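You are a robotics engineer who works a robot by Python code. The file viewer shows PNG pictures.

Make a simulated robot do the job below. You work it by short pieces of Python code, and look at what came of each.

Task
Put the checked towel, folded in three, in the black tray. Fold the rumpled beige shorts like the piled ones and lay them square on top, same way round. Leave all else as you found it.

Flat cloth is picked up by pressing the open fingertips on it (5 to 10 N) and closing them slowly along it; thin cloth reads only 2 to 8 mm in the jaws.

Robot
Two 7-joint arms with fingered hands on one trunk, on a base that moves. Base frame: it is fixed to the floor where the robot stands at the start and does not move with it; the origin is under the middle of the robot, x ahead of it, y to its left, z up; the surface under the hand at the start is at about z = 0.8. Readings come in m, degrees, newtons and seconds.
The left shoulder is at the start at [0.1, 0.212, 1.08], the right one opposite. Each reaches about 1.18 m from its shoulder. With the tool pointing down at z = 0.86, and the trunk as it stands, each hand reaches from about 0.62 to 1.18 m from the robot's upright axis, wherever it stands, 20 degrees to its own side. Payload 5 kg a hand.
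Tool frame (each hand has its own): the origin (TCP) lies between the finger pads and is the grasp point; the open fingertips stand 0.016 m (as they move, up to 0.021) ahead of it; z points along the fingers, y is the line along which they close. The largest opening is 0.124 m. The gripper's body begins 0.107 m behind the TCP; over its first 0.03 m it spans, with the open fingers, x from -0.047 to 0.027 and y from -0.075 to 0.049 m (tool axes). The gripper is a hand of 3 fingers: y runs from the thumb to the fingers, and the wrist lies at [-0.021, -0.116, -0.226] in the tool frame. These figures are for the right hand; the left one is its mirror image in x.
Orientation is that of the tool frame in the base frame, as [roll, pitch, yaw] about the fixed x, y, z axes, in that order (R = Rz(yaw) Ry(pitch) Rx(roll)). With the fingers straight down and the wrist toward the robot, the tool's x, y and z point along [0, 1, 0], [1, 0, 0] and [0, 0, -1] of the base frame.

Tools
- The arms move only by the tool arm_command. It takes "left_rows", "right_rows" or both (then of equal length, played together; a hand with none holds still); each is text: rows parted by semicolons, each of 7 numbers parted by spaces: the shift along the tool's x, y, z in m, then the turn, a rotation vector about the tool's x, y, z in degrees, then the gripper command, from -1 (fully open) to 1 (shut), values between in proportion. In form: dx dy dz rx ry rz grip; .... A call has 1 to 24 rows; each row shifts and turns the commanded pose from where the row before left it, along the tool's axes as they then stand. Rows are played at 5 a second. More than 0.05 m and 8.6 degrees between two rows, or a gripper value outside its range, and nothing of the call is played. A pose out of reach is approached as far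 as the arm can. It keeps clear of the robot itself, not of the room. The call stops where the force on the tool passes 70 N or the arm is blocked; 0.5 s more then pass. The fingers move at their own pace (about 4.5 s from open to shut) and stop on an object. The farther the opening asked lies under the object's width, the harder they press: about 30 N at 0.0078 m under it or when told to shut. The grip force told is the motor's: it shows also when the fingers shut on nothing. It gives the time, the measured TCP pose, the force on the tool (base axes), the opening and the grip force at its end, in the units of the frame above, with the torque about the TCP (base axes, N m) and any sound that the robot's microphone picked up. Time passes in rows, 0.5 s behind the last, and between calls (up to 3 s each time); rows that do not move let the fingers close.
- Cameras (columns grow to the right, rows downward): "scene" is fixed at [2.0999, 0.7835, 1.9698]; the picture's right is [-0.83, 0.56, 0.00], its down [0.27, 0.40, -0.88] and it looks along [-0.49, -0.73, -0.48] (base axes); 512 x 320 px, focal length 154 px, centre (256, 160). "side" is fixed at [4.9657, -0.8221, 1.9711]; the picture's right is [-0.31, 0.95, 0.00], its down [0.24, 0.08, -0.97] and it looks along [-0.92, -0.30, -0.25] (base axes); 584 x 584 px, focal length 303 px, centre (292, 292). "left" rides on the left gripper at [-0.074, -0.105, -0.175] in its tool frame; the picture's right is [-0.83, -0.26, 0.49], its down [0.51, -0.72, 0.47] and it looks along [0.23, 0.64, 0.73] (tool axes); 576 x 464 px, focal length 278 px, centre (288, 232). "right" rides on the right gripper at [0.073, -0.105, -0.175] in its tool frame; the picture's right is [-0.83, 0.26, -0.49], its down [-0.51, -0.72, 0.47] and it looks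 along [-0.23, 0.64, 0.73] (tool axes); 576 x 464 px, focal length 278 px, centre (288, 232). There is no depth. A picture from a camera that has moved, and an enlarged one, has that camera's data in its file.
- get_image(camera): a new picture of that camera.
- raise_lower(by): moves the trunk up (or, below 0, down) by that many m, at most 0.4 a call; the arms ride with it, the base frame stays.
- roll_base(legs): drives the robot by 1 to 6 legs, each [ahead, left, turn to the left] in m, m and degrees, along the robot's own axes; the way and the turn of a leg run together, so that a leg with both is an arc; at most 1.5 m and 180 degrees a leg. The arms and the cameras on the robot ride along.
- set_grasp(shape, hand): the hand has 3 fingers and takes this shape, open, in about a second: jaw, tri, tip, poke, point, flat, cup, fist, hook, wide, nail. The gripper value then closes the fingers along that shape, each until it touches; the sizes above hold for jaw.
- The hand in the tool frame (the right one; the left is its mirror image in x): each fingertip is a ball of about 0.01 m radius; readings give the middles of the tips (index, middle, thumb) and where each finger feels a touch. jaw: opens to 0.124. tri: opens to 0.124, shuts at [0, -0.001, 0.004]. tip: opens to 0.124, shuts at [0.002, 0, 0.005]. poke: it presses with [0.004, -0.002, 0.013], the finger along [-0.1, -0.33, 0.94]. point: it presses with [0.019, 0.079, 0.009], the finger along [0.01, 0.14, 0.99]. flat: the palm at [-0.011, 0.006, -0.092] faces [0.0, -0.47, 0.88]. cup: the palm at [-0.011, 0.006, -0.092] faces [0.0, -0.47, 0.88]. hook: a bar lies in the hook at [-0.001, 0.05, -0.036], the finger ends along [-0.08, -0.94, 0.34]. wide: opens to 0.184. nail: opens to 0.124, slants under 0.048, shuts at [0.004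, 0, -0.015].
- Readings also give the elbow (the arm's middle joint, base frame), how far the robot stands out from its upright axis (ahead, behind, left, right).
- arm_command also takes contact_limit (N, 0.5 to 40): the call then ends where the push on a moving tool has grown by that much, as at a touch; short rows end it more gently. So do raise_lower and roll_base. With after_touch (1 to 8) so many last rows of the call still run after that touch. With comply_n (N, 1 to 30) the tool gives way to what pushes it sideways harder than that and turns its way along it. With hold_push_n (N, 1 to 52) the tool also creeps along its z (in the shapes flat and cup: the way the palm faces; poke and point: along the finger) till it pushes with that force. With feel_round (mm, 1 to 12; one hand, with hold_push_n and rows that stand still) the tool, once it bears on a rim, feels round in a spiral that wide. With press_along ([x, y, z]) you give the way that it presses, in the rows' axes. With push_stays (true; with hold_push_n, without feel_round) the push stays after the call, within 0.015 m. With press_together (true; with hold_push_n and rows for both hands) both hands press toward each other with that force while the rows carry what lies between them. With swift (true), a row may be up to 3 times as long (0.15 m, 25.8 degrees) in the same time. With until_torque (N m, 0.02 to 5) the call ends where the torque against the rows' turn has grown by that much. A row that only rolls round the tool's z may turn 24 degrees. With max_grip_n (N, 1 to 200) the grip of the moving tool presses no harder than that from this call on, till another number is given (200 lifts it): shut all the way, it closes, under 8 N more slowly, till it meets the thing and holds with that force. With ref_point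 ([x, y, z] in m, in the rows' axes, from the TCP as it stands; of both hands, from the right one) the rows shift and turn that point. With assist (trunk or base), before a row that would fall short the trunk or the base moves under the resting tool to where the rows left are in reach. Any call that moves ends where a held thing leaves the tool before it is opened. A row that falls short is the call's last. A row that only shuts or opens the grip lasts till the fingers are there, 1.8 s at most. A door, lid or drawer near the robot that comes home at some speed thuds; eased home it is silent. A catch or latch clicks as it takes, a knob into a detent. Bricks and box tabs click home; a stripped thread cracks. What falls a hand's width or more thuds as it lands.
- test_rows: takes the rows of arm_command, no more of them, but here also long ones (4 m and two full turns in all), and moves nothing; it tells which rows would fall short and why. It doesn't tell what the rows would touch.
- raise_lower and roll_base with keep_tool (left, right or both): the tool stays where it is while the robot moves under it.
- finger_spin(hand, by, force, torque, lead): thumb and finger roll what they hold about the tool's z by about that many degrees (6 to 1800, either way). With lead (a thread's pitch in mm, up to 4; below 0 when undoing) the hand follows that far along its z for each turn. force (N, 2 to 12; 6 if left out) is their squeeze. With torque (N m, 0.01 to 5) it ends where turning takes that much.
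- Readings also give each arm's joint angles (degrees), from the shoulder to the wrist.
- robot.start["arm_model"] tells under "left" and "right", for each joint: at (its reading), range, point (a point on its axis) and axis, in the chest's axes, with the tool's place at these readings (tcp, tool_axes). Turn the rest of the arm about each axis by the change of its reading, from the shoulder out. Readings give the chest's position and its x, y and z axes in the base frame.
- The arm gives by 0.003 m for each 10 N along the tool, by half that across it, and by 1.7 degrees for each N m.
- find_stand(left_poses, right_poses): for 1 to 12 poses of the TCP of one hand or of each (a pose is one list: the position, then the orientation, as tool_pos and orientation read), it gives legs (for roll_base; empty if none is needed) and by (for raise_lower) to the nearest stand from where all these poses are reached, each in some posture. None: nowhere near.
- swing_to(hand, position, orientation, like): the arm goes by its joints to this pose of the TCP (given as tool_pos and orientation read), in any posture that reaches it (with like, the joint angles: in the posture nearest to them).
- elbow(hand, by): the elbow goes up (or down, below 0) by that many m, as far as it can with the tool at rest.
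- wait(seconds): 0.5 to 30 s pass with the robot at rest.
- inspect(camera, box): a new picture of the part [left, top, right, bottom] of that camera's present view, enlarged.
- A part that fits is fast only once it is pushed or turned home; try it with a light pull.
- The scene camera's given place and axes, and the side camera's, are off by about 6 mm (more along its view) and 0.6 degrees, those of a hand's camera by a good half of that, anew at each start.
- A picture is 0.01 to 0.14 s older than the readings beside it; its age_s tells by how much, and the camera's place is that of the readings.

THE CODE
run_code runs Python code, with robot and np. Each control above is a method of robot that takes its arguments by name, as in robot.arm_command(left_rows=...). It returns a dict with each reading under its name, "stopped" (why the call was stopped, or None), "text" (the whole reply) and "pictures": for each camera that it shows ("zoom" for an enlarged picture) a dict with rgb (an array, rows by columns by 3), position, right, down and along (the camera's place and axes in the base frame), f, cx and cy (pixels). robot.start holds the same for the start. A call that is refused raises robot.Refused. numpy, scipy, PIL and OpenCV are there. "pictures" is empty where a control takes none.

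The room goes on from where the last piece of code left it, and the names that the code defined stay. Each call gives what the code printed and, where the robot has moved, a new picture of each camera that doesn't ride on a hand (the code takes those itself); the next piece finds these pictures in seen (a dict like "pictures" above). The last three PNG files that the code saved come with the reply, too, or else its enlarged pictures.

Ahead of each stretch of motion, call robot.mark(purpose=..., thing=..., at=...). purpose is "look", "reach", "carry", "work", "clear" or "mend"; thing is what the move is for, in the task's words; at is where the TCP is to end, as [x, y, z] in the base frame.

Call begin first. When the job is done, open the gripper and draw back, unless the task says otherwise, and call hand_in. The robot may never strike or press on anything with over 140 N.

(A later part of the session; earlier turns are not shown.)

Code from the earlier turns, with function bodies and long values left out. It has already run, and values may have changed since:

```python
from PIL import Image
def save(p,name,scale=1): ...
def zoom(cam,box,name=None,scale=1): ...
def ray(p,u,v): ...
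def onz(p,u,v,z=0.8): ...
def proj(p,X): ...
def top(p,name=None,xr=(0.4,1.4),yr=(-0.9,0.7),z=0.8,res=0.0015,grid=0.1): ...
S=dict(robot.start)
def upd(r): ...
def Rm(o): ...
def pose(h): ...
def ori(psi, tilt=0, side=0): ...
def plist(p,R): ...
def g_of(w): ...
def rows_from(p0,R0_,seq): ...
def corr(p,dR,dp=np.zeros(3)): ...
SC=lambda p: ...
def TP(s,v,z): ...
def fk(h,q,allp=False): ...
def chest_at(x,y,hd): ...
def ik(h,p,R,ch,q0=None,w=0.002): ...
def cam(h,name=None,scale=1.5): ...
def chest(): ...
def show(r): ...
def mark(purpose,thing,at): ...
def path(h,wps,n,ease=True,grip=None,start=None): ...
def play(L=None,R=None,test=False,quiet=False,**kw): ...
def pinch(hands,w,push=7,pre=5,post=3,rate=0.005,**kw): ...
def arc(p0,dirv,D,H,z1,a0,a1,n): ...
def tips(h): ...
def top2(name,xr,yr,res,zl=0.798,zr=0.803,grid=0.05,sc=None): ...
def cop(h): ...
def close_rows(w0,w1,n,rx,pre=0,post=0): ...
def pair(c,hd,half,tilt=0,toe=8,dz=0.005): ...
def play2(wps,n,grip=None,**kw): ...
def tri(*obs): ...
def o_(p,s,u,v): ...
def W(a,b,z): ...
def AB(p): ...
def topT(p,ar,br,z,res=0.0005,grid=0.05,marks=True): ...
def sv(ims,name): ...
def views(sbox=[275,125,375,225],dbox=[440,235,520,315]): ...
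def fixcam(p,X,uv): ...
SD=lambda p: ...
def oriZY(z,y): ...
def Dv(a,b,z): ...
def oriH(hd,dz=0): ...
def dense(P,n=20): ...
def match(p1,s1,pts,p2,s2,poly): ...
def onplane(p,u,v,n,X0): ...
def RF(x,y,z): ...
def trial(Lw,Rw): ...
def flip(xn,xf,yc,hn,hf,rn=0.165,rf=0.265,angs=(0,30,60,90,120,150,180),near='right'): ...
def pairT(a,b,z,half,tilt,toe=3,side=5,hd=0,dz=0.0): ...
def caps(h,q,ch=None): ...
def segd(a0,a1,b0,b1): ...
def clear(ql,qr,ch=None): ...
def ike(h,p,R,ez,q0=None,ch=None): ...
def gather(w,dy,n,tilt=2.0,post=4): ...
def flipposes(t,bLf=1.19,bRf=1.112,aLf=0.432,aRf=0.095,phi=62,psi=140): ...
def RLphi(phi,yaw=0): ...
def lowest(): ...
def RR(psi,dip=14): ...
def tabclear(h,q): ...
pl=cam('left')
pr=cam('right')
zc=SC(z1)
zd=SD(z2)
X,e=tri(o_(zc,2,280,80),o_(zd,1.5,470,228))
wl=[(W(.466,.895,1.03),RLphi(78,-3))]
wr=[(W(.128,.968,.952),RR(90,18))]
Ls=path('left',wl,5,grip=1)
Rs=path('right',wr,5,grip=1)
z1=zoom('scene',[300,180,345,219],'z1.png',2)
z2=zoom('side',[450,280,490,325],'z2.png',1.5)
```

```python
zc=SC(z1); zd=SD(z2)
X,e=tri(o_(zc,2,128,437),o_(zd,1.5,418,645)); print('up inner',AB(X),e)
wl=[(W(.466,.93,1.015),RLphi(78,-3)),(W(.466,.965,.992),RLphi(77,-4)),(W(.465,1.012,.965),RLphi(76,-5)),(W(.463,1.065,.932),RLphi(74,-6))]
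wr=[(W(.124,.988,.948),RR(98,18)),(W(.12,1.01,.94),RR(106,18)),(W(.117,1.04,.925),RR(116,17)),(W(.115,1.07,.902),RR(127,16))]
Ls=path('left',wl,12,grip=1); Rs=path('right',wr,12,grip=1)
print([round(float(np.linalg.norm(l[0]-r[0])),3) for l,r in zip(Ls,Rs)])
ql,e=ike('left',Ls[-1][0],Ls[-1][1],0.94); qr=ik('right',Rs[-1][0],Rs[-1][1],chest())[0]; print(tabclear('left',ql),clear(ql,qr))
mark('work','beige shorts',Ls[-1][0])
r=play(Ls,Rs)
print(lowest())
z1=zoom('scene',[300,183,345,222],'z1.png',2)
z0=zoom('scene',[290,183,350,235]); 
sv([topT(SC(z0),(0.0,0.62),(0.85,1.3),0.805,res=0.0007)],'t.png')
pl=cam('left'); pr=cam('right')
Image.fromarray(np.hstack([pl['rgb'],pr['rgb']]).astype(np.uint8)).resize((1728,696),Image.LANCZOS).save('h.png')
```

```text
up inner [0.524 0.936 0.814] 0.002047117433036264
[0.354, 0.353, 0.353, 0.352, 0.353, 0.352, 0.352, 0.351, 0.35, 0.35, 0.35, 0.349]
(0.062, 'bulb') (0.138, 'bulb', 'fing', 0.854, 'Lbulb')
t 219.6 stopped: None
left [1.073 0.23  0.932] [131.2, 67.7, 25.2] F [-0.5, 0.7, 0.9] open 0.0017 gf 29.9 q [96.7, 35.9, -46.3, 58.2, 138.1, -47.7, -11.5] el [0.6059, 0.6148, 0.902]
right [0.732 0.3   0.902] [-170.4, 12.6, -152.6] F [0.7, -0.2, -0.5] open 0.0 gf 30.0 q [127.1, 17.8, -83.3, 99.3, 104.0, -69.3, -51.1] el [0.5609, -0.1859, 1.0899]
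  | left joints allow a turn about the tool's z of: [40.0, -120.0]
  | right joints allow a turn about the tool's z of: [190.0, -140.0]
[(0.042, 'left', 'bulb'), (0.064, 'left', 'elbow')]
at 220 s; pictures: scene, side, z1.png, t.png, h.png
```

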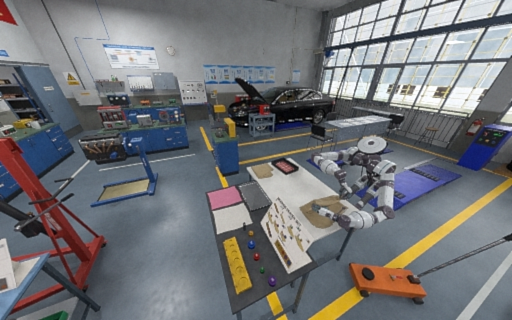

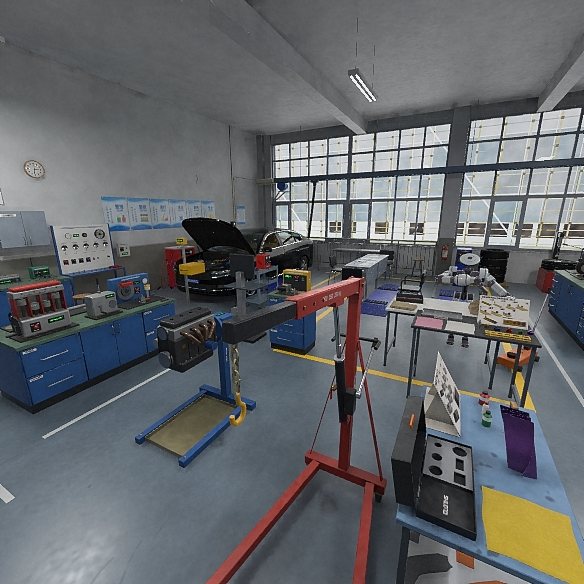

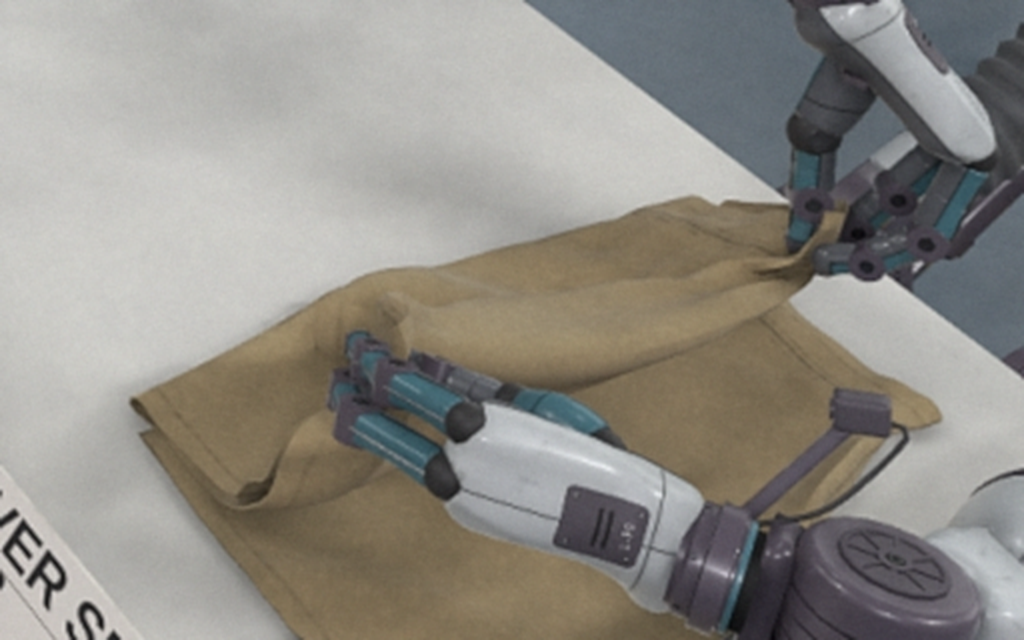

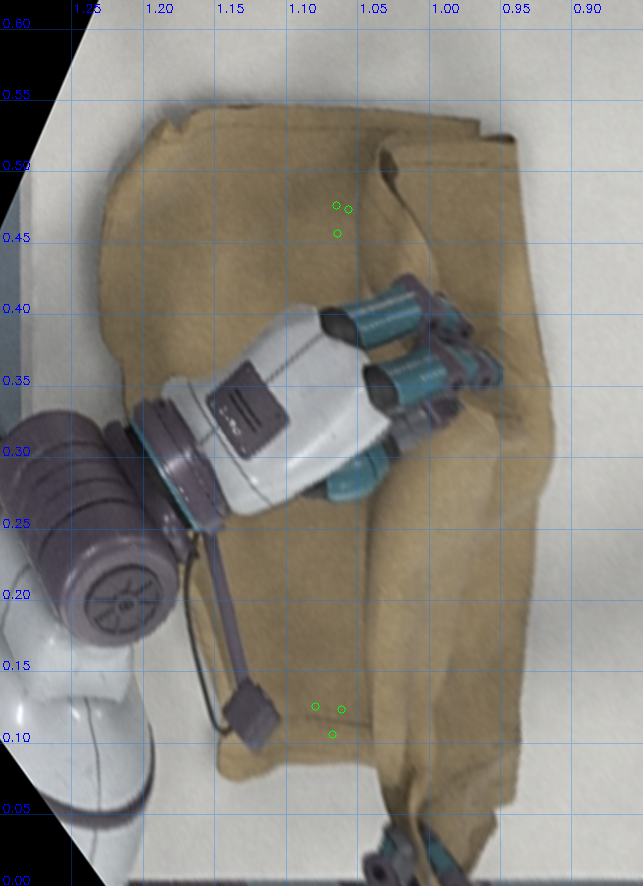

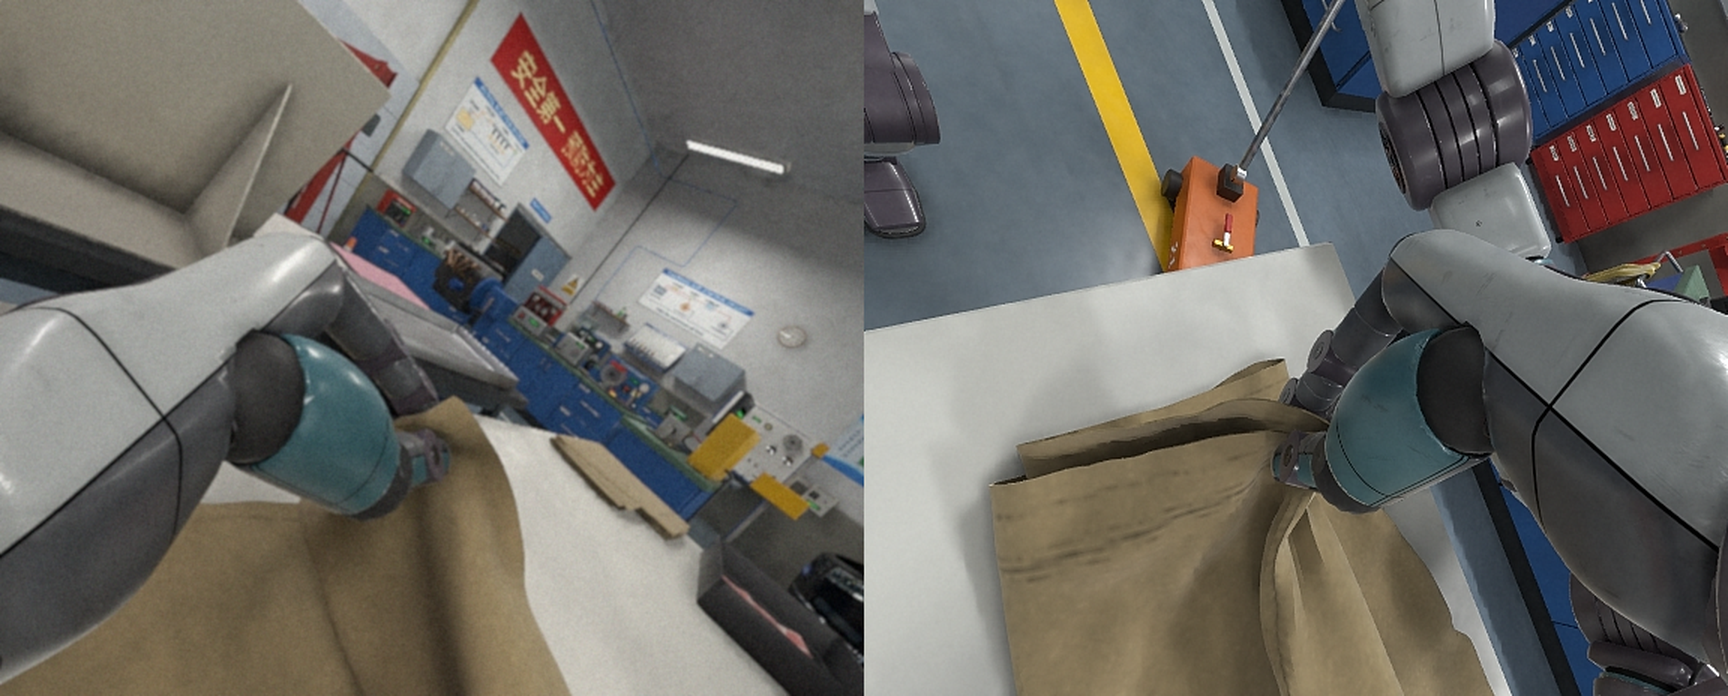

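```python
wl=[(W(.459,1.125,.897),RLphi(69,-7)),(W(.455,1.178,.858),RLphi(63,-8))]
wr=[(W(.113,1.097,.878),RR(137,15)),(W(.111,1.12,.85),RR(145,14))]
Ls=path('left',wl,10,grip=1); Rs=path('right',wr,10,grip=1)
print([round(float(np.linalg.norm(l[0]-r[0])),3) for l,r in zip(Ls,Rs)])
for ez in (.9,.87,.84):
    print(ez,[tabclear('left',ike('left',Ls[i][0],Ls[i][1],ez)[0]) for i in (2,4,6,9)])
t=play(Ls,Rs,test=True)
print(np.round([AB(p) for p in Ls[-1][0]+Ls[-1][1].apply(np.array(S['left_fingertips']))],3))
print(np.round([AB(p) for p in Rs[-1][0]+Rs[-1][1].apply(np.array(S['right_fingertips']))],3))
```

```text
[0.349, 0.348, 0.348, 0.348, 0.348, 0.348, 0.348, 0.348, 0.349, 0.349]
0.9 [(0.045, 'bulb'), (0.049, 'bulb'), (0.052, 'bulb'), (0.054, 'bulb')]
0.87 [(0.019, 'bulb'), (0.022, 'bulb'), (0.024, 'bulb'), (0.02, 'elbow')]
0.84 [(-0.01, 'bulb'), (-0.012, 'elbow'), (-0.021, 'elbow'), (-0.016, 'elbow')]
every row is in reach
[[0.465 1.169 0.863]
 [0.469 1.18  0.845]
 [0.449 1.178 0.855]]
[[0.103 1.115 0.842]
 [0.118 1.133 0.849]
 [0.121 1.114 0.848]]
at 220 s; pictures: scene, side
```

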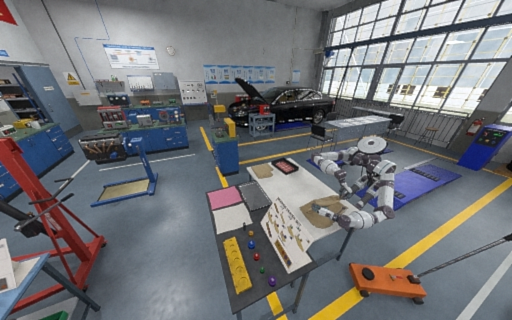

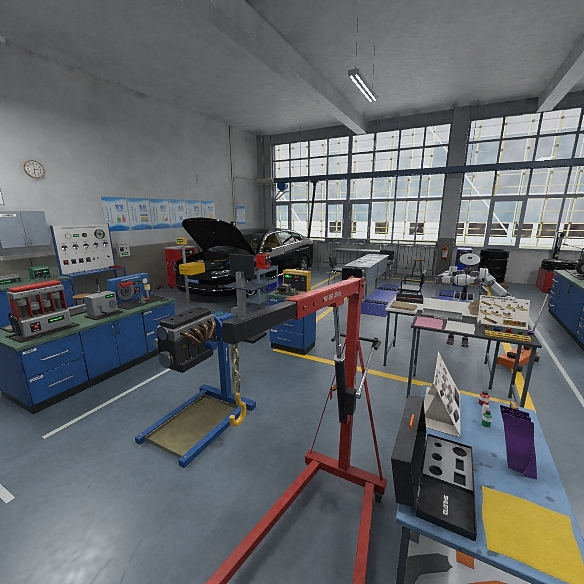

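```python
mark('work','beige shorts',Ls[-1][0])
r=upd(robot.elbow(hand='left',by=0.05)); print(S['left_elbow'],S['left_joint angles'],lowest())
wl=[(W(.458,1.125,.897),RLphi(69,-7)),(W(.453,1.178,.858),RLphi(63,-8))]
Ls=path('left',wl,10,grip=1); Rs=path('right',wr,10,grip=1)
r=play(Ls,Rs,contact_limit=None) if False else play(Ls,Rs)
print(lowest())
z1=zoom('scene',[300,186,345,225],'z1.png',2)
z0=zoom('scene',[290,183,350,235]); 
sv([topT(SC(z0),(0.0,0.62),(0.85,1.3),0.805,res=0.0007)],'t.png')
pl=cam('left'); pr=cam('right')
Image.fromarray(np.hstack([pl['rgb'],pr['rgb']]).astype(np.uint8)).resize((1728,696),Image.LANCZOS).save('h.png')
```

```text
[0.6131, 0.6379, 0.9509] [104.8, 40.1, -65.6, 58.1, 159.0, -43.5, -21.1] [(0.066, 'left', 'bulb'), (0.078, 'left', 'wrist')]
t 223.7 stopped: None
left [1.085 0.343 0.859] [148.3, 59.1, 38.6] F [-0.7, 0.5, 0.8] open 0.0017 gf 30.4 q [99.1, 38.8, -49.2, 45.7, 136.8, -60.7, -22.5] el [0.6041, 0.6353, 0.922]
right [0.738 0.35  0.849] [-168.3, 7.7, -135.2] F [0.6, -0.2, -0.2] open 0.0 gf 30.1 q [124.2, 7.7, -85.6, 87.9, 108.0, -77.0, -68.8] el [0.5892, -0.106, 1.0651]
  | left joints allow a turn about the tool's z of: [20.0, -110.0]
  | right joints allow a turn about the tool's z of: [210.0, -120.0]
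[(0.063, 'left', 'hand'), (0.075, 'left', 'bulb')]
at 224 s; pictures: scene, side, z1.png, t.png, h.png
```

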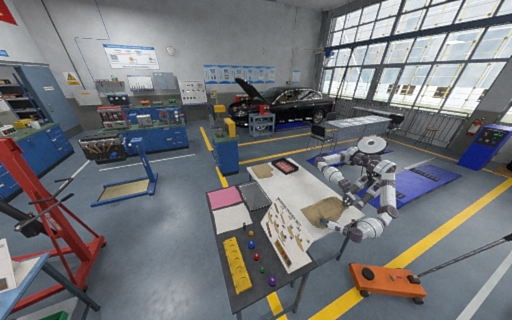

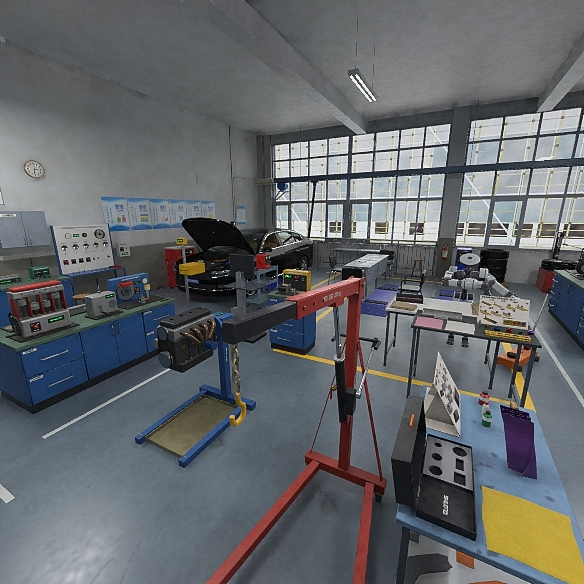

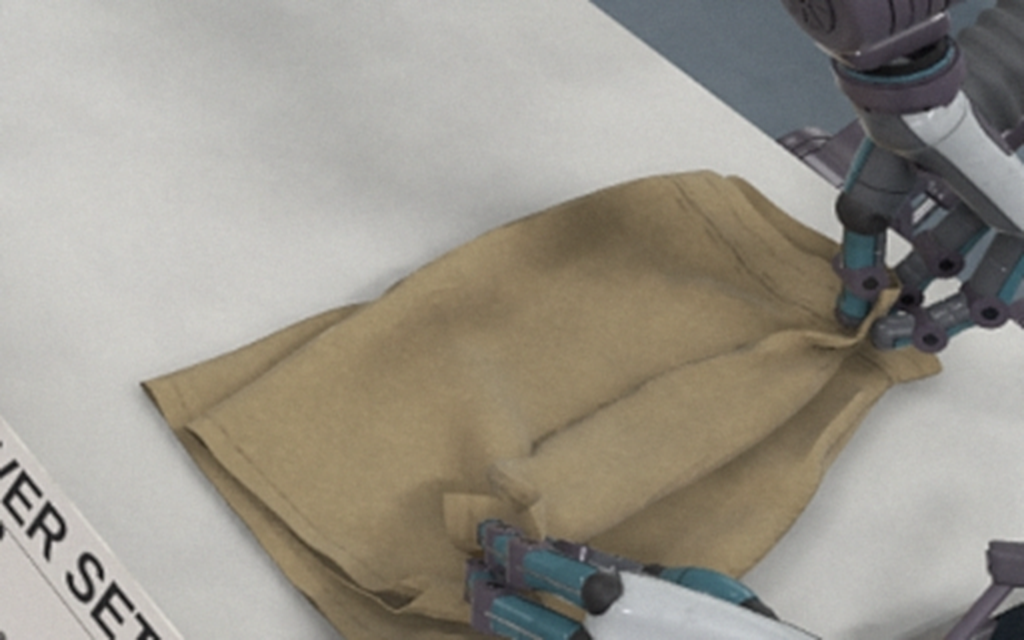

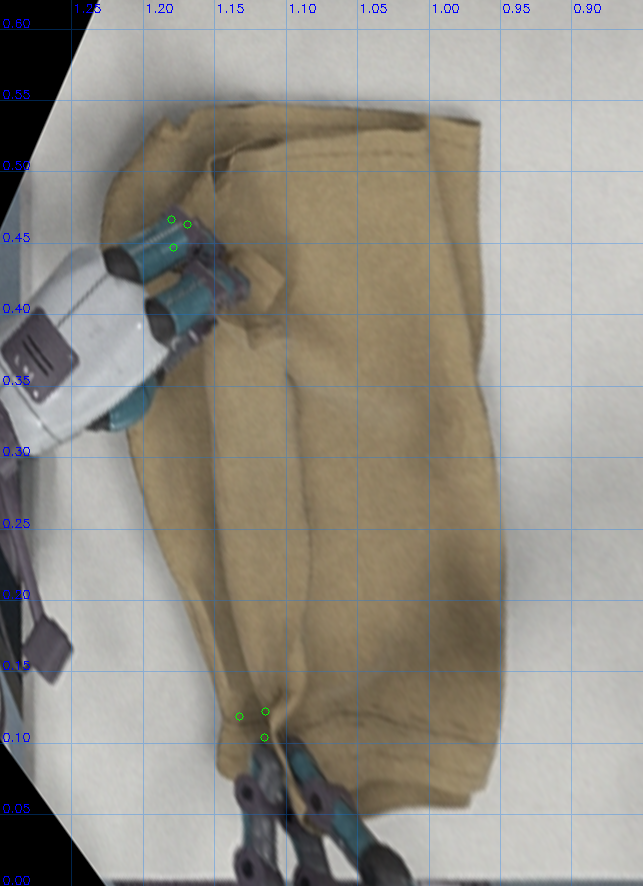

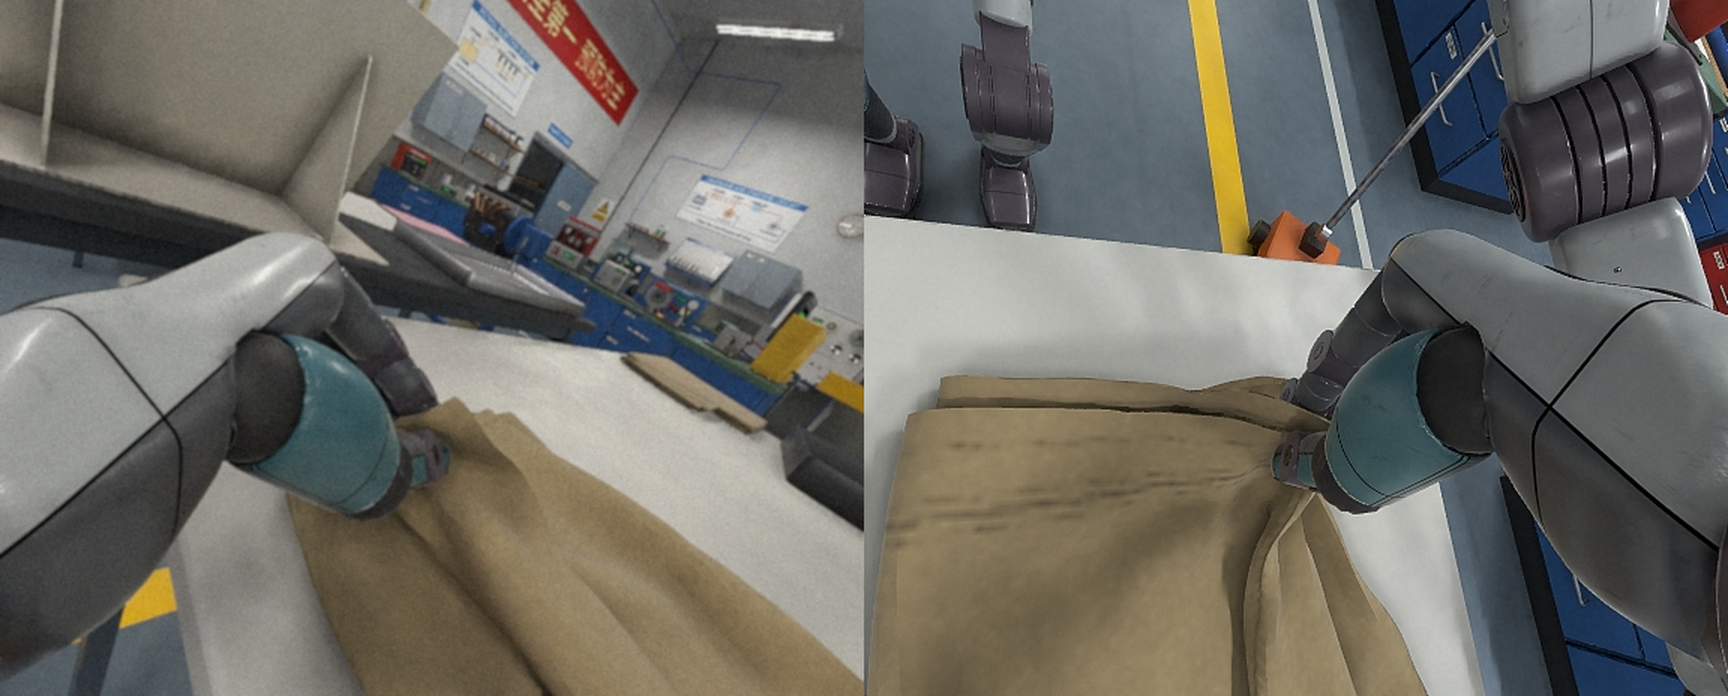

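```python
save(pl,'pl.png',2); save(pr,'pr.png',2)
z1=zoom('scene',[308,190,340,220],'z1.png',2.5)
print(z1['rgb'].shape)
```

```text
(320, 512, 3)
at 224 s; pictures: pl.png, pr.png, z1.png
```

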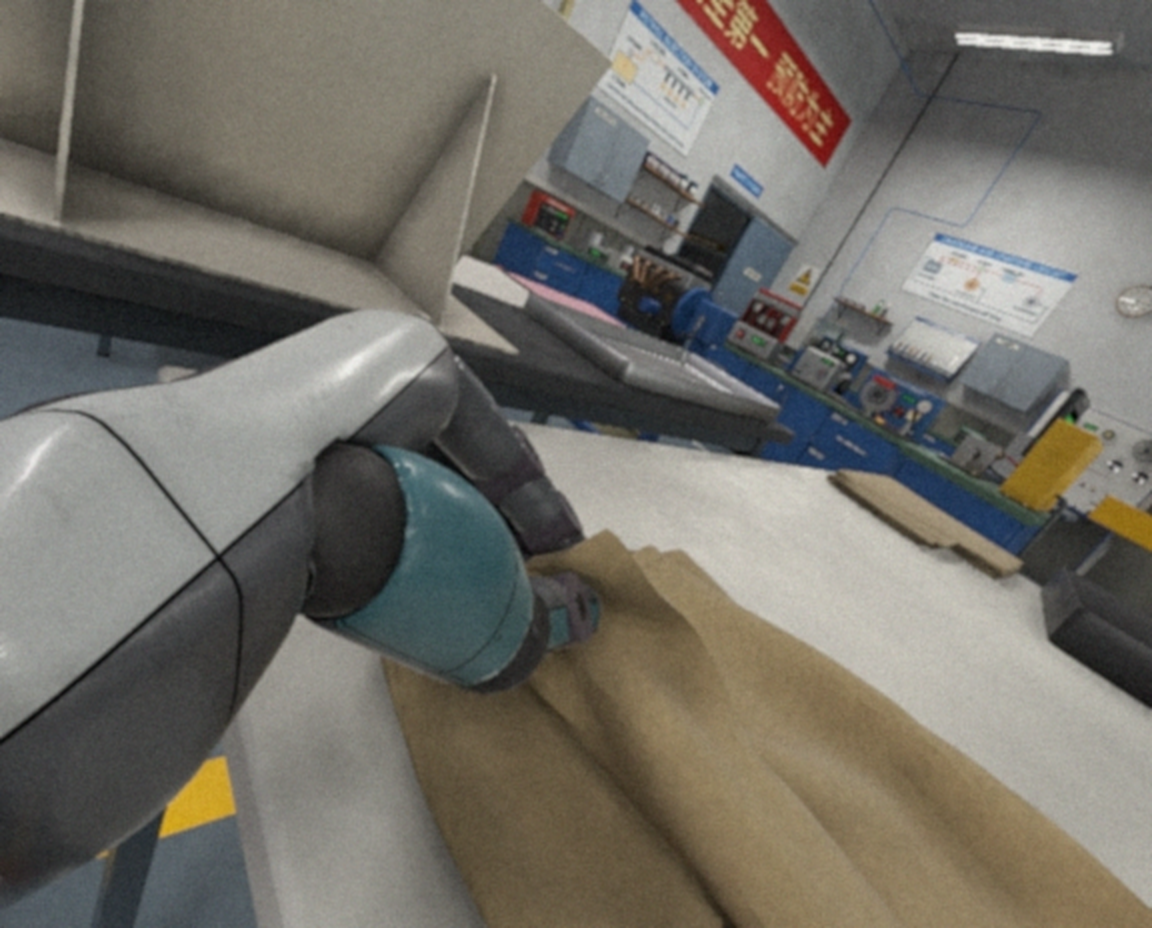

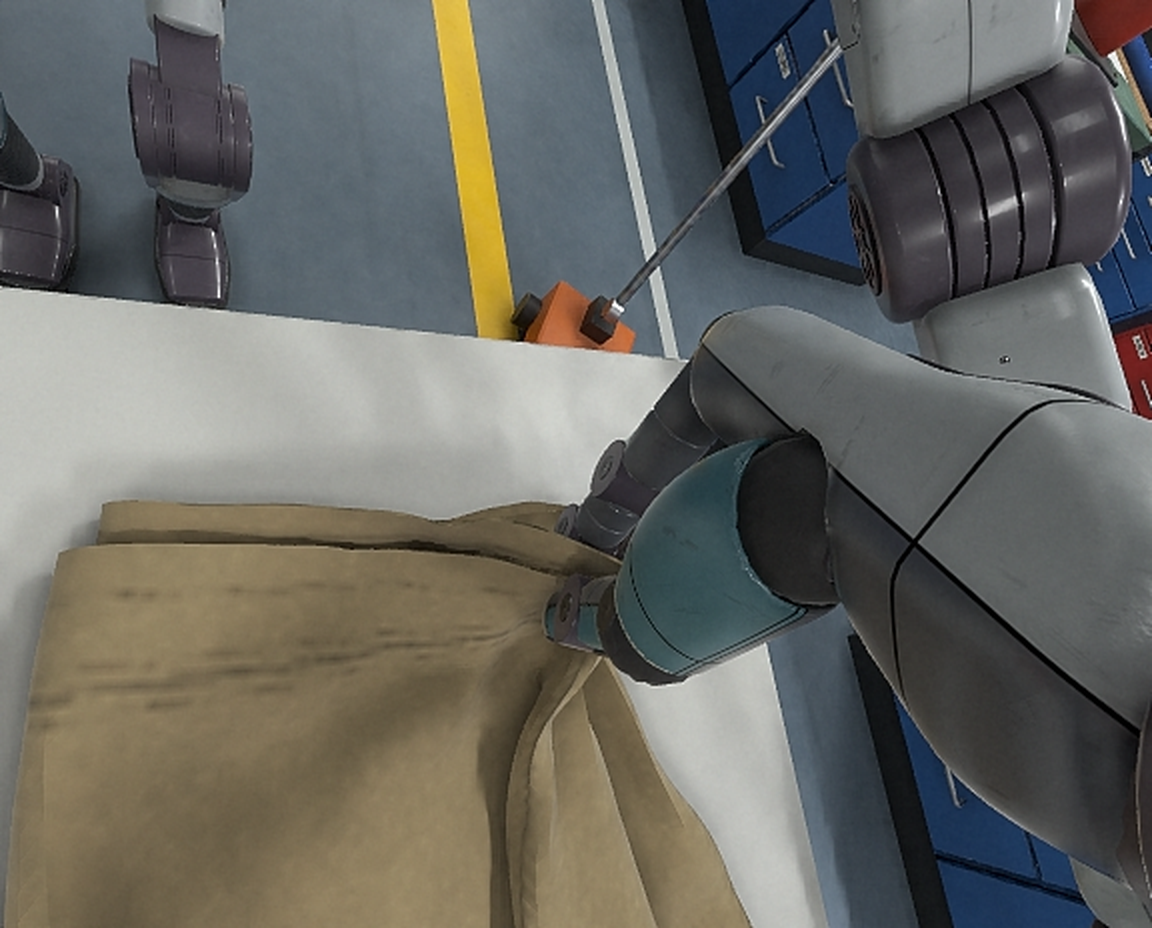

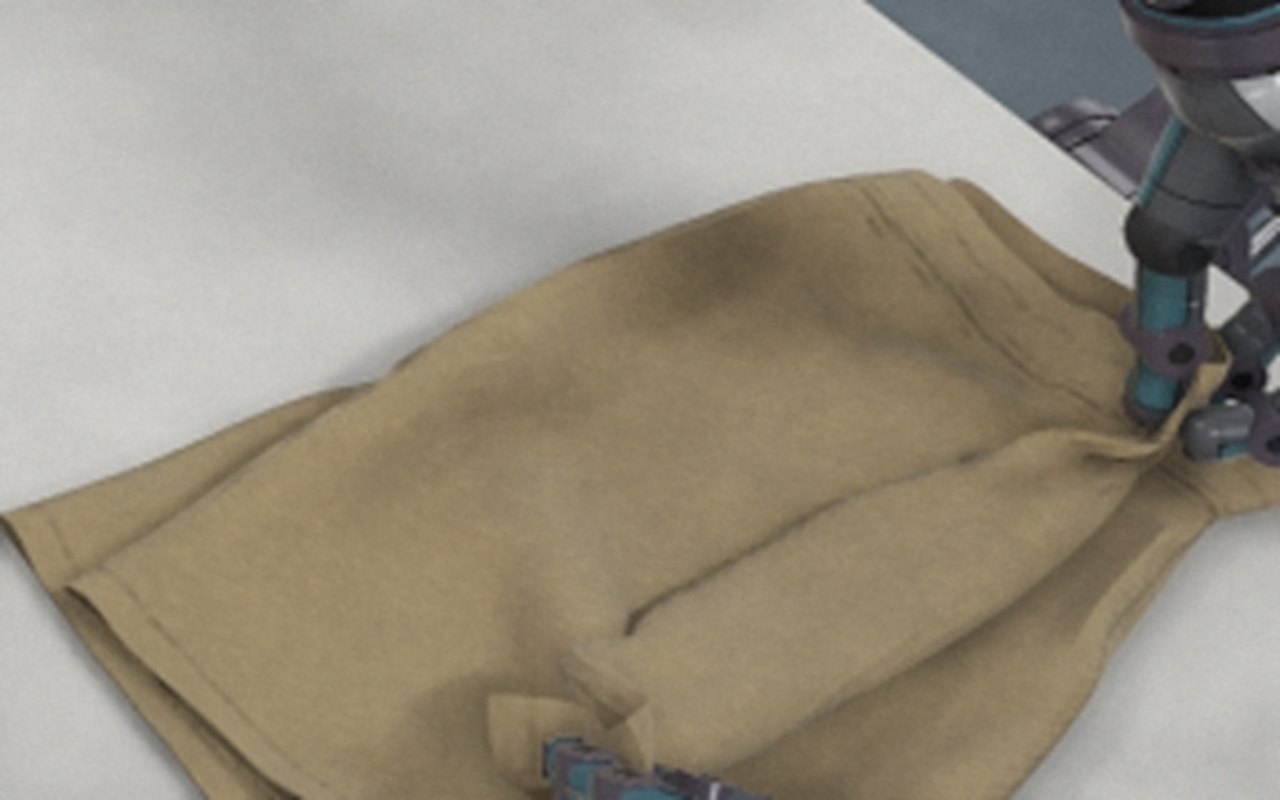

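```python
Rq=RR(145,12)
seq=[(W(.110,1.12,.844),RR(145,14),g_of(.008)),(W(.109,1.12,.840),RR(145,13),g_of(.014)),(W(.108,1.121,.837),Rq,g_of(.02)),(W(.106,1.125,.836),Rq,g_of(.026))]
for i,(b,z) in enumerate([(1.132,.836),(1.141,.836),(1.151,.836),(1.161,.836),(1.170,.838),(1.177,.845),(1.18,.86),(1.175,.88)]):
    seq.append((W(.104,b,z),Rq,g_of(min(.032+.006*i,.06))))
seq+=path('right',[(W(.13,1.13,.915),RR(128,10)),(W(.17,1.06,.925),RR(100,6))],7,grip=g_of(.07),start=(seq[-1][0],seq[-1][1]))
ql=S['left_joint angles']; qr=S['right_joint angles']
for i in (8,10,12,18):
    qr=ik('right',seq[i][0],seq[i][1],chest(),qr)[0]; print(i,np.round(qr),clear(ql,qr))
t=play(None,seq,test=True)
if 'short' not in t:
    mark('clear','beige shorts',seq[-1][0])
    r=play(None,seq)
    z1=zoom('scene',[300,186,345,225],'z1.png',2)
    z0=zoom('scene',[290,183,350,235]); 
    sv([topT(SC(z0),(0.0,0.62),(0.85,1.3),0.805,res=0.0007)],'t.png')
    pl=cam('left'); pr=cam('right')
    Image.fromarray(np.hstack([pl['rgb'],pr['rgb']]).astype(np.uint8)).resize((1728,696),Image.LANCZOS).save('h.png')
```

```text
8 [120.   1. -82.  82. 105. -80. -68.] (0.086, 'bulb', 'fing', 0.829, 'Lbulb')
10 [122.   0. -81.  81. 106. -81. -68.] (0.077, 'bulb', 'fing', 0.829, 'Lbulb')
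12 [123.   2. -79.  82. 107. -81. -64.] (0.091, 'bulb', 'fing', 0.829, 'Lbulb')
18 [118.  18. -71.  94.  95. -73. -28.] (0.193, 'bulb', 'fing', 0.829, 'Lbulb')
every row is in reach
Traceback (most recent call last):
  File "code96", line 13, in <module>
    r=play(None,seq)
  File "code12", line 32, in play
    r=upd(robot.arm_command(**a,**kw))
          ~~~~~~~~~~~~~~~~~^^^^^^^^^^
Refused: row 16 steps farther than a row can; nothing moved
at 224 s; pictures: scene, side
```

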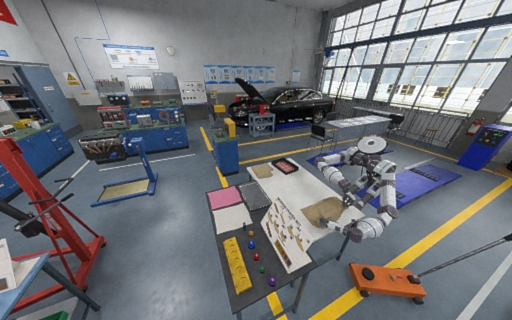

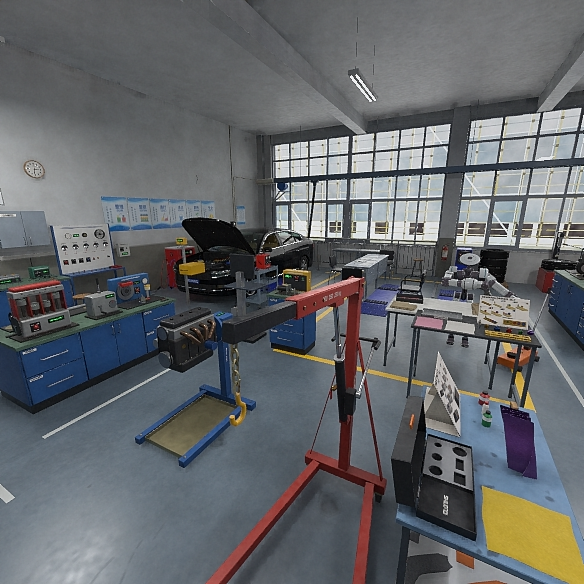

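```python
seq=seq[:12]+path('right',[(W(.13,1.13,.915),RR(128,10)),(W(.17,1.06,.925),RR(100,6))],9,grip=g_of(.07),start=(seq[11][0],seq[11][1]))
mark('clear','beige shorts',seq[-1][0])
r=play(None,seq)
def look3(box=[300,186,345,225]):
    global z1,z0,pl,pr
    z1=zoom('scene',box,'z1.png',2)
    z0=zoom('scene',[290,183,350,235]); 
    sv([topT(SC(z0),(0.0,0.62),(0.85,1.3),0.805,res=0.0007)],'t.png')
    pl=cam('left'); pr=cam('right')
    Image.fromarray(np.hstack([pl['rgb'],pr['rgb']]).astype(np.uint8)).resize((1728,696),Image.LANCZOS).save('h.png')
look3()
```

```text
t 228.4 stopped: None
left [1.085 0.343 0.859] [148.3, 59.1, 38.6] F [-0.5, 0.5, 0.9] open 0.0017 gf 29.8 q [99.3, 38.9, -49.2, 46.0, 136.7, -60.6, -22.2] el [0.6049, 0.6361, 0.9201]
right [0.785 0.281 0.926] [-178.9, 6.2, 179.6] F [0.0, 0.0, 0.2] open 0.0683 gf 0.0 q [128.7, 20.4, -83.7, 94.1, 104.4, -62.4, -30.5] el [0.552, -0.205, 1.0991]
  | right joints allow a turn about the tool's z of: [190.0, -150.0]
at 228 s; pictures: scene, side, z1.png, t.png, h.png
```

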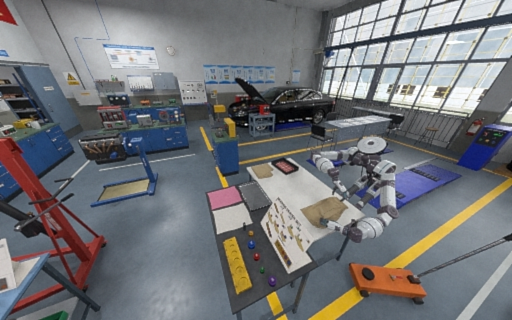

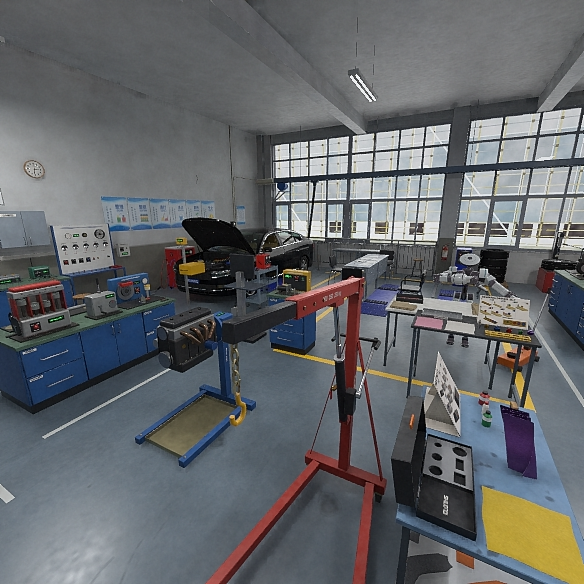

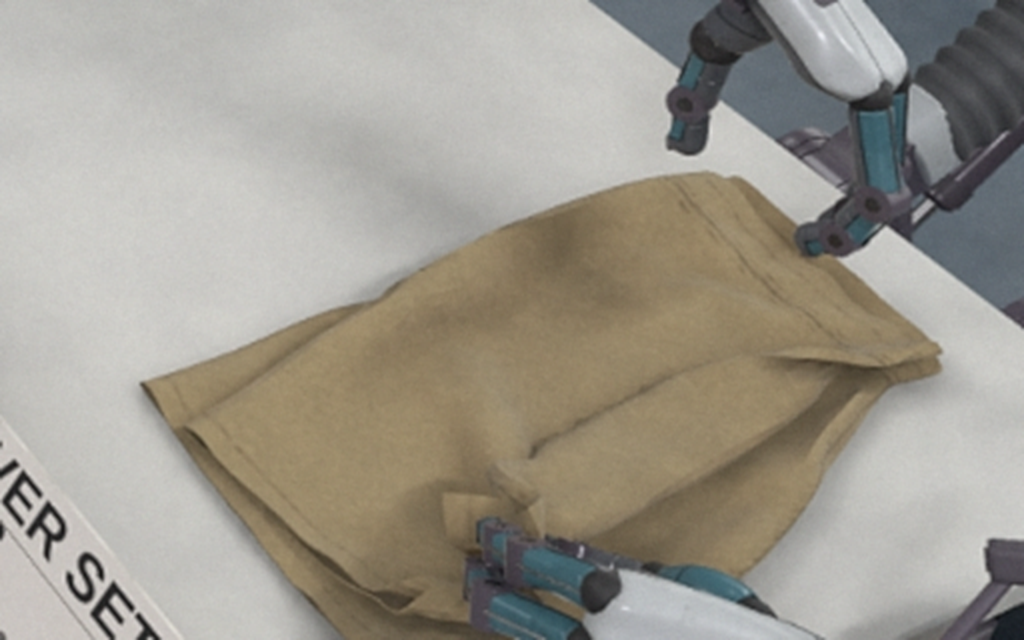

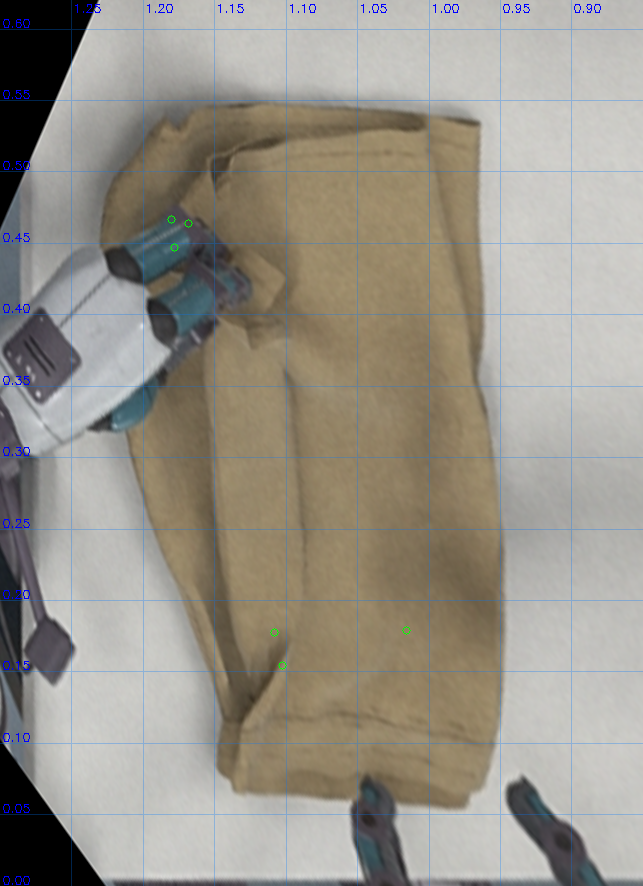

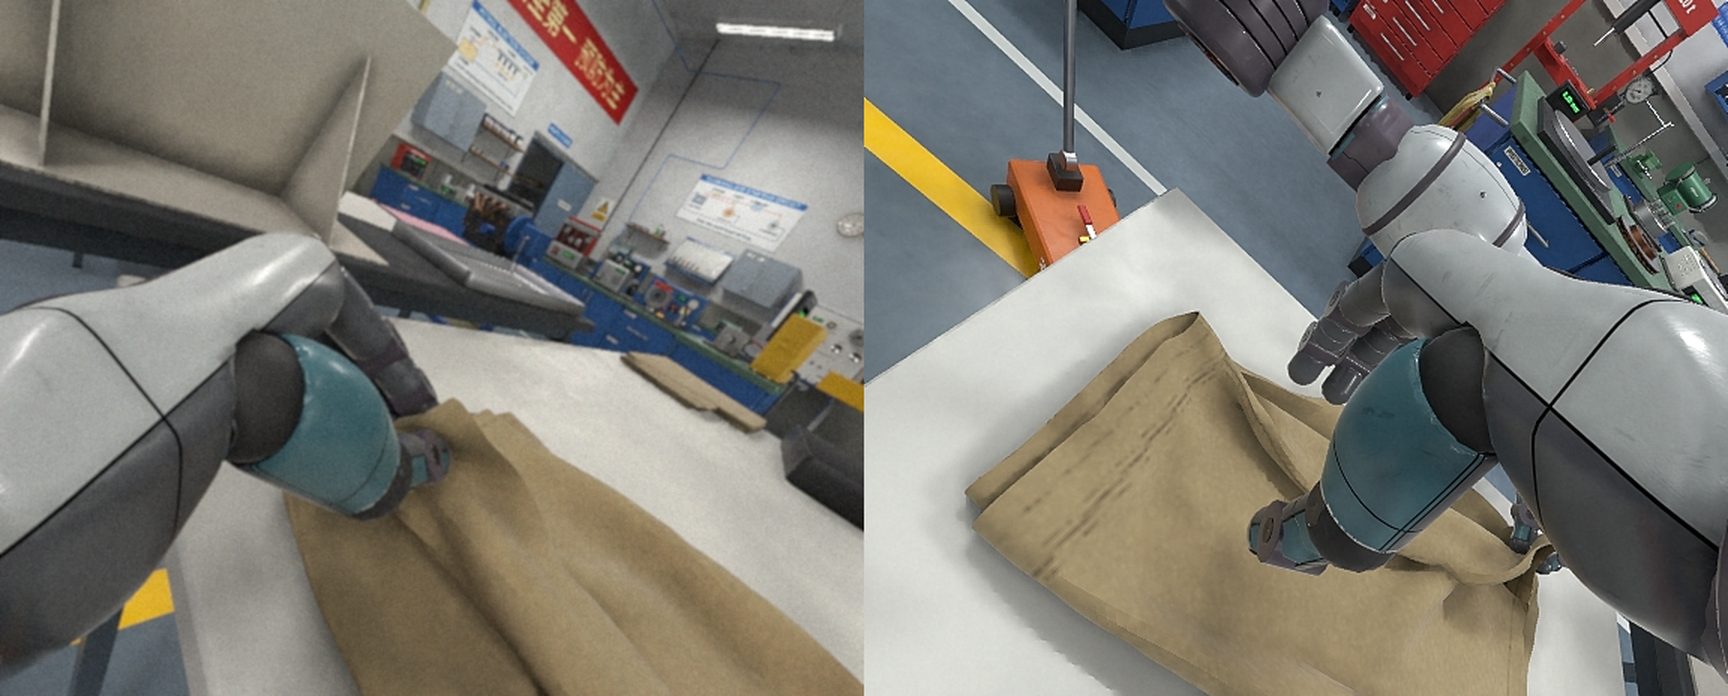

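```python
zr=zoom('right',[216,220,504,452],'zr.png',2)
z1=zoom('scene',[312,193,342,218],'z1.png',2.5)
print(zr['rgb'].shape)
```

```text
(464, 576, 3)
at 228 s; pictures: zr.png, z1.png
```

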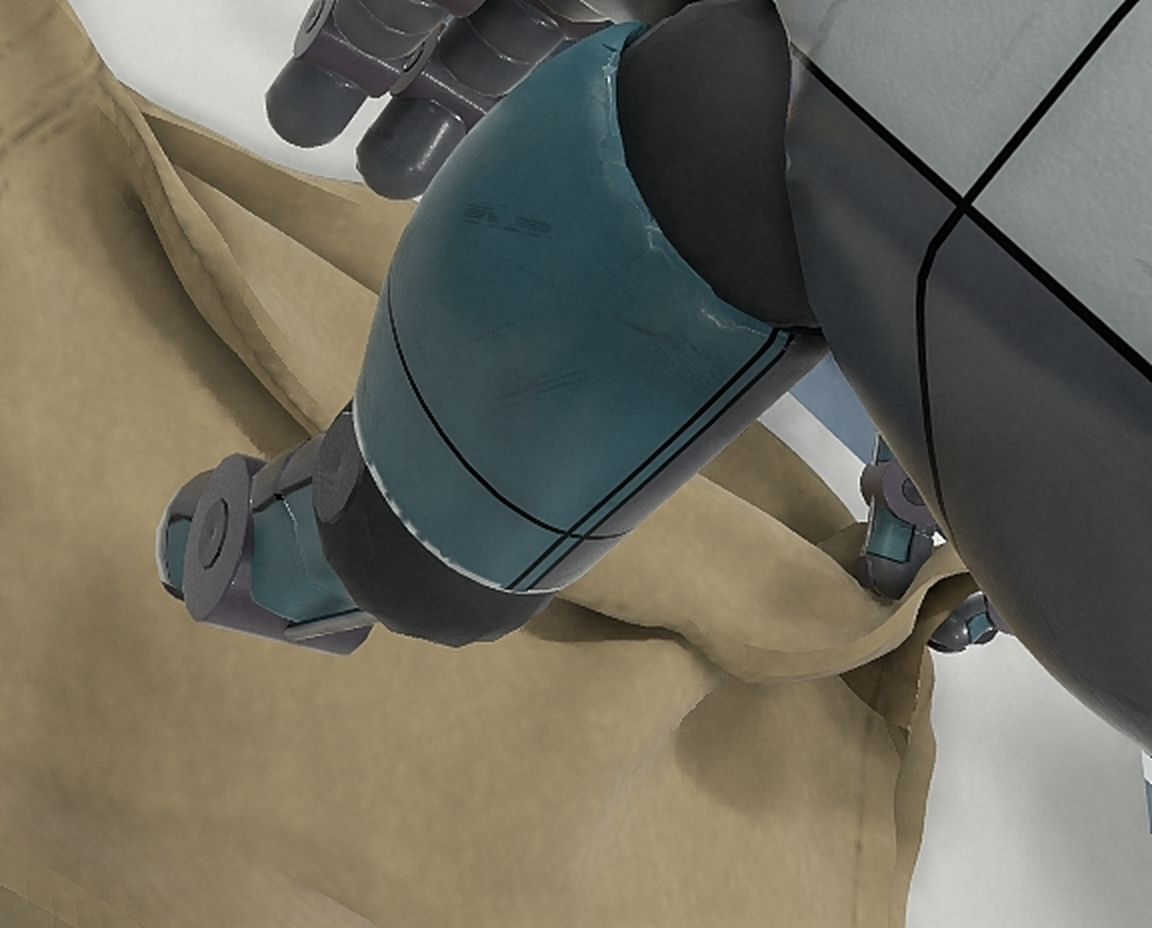

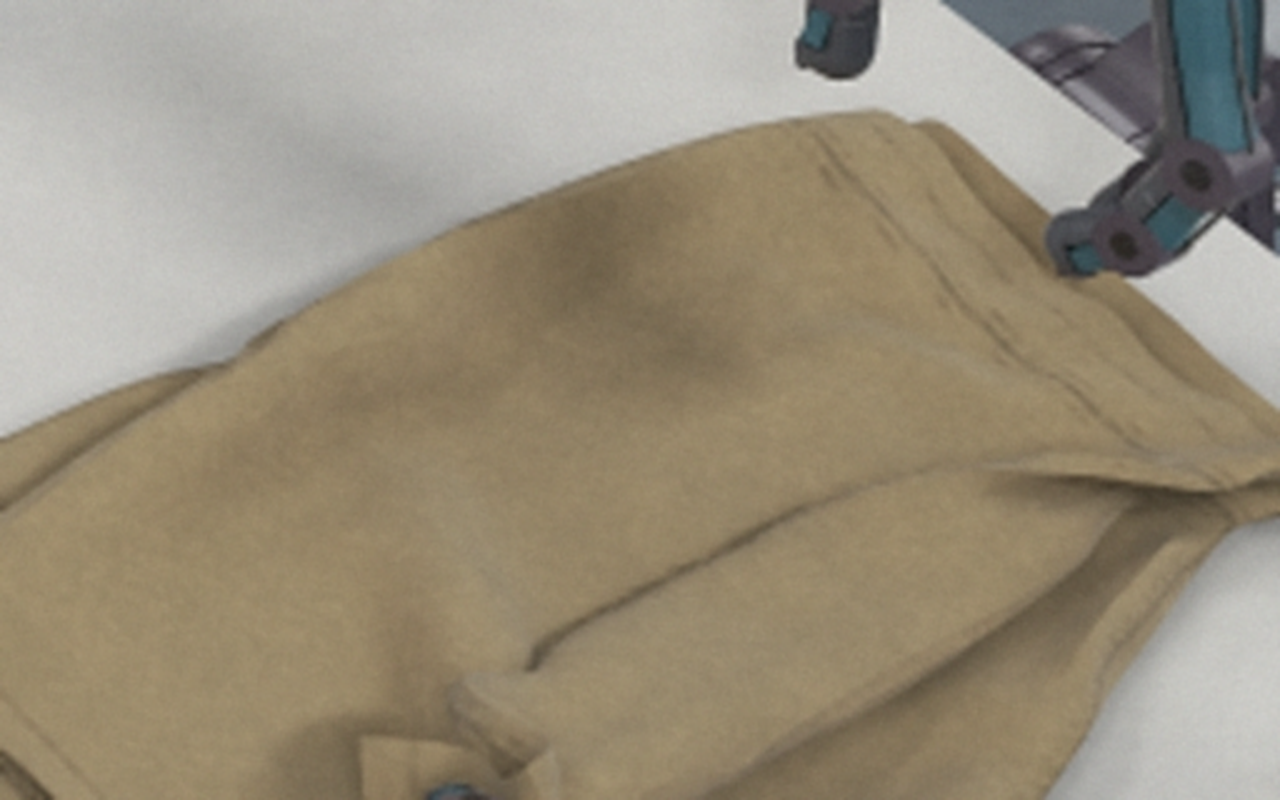

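```python
def curve_tri(pa,sa,ptsa,pb,sb,curve,zs=np.arange(.80,.90,.001)):
    C=np.array(curve,float); Cd=np.vstack([np.linspace(C[i],C[i+1],40) for i in range(len(C)-1)])
    out=[]
    for u,v in ptsa:
        P=np.array([onz(pa,u/sa,v/sa,z) for z in zs]); uv=proj(pb,P)*sb
        d=np.linalg.norm(uv[:,None]-Cd[None],axis=2).min(1); i=d.argmin(); out.append(AB(P[i])); print((u,v),np.round(AB(P[i]),3),round(d[i],1))
    return out
zc=SC(z1)
e=[(1200,452),(1100,450),(990,462),(880,485),(800,510),(700,558),(620,600),(545,637),(530,668)]
curve_tri(zr,2,[(130,150),(160,220),(205,290),(260,365),(312,430),(555,598),(620,620),(685,637)],zc,2.5,e)
print('fold')
curve_tri(zr,2,[(180,168),(280,230),(378,293),(680,475),(780,525),(860,585)],zc,2.5,[(1130,505),(1060,575),(960,635),(850,705),(760,760),(680,800)])
print('low edge')
curve_tri(zr,2,[(130,90),(230,145),(360,183),(765,425),(850,510)],zc,2.5,[(1235,525),(1170,595),(1105,680),(1090,730),(1050,795)])
```

```text
(130, 150) [0.146 1.123 0.828] 1.0
(160, 220) [0.165 1.113 0.826] 0.9
(205, 290) [0.188 1.107 0.825] 0.3
(260, 365) [0.215 1.101 0.823] 1.8
(312, 430) [0.239 1.097 0.822] 1.6
(555, 598) [0.337 1.105 0.827] 1.5
(620, 620) [0.357 1.11  0.834] 1.4
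(685, 637) [0.376 1.115 0.843] 2.0
fold
(180, 168) [0.163 1.136 0.82 ] 1.2
(280, 230) [0.202 1.145 0.818] 0.4
(378, 293) [0.241 1.15  0.821] 0.7
(680, 475) [0.37  1.171 0.834] 0.5
(780, 525) [0.405 1.172 0.849] 45.7
(860, 585) [0.429 1.164 0.863] 126.8
low edge
(130, 90) [0.138 1.151 0.811] 0.7
(230, 145) [0.175 1.162 0.81 ] 1.6
(360, 183) [0.217 1.179 0.821] 1.8
(765, 425) [0.371 1.186 0.865] 277.1
(850, 510) [0.397 1.169 0.88 ] 389.6
at 228 s; pictures: none, as the robot has not moved
```

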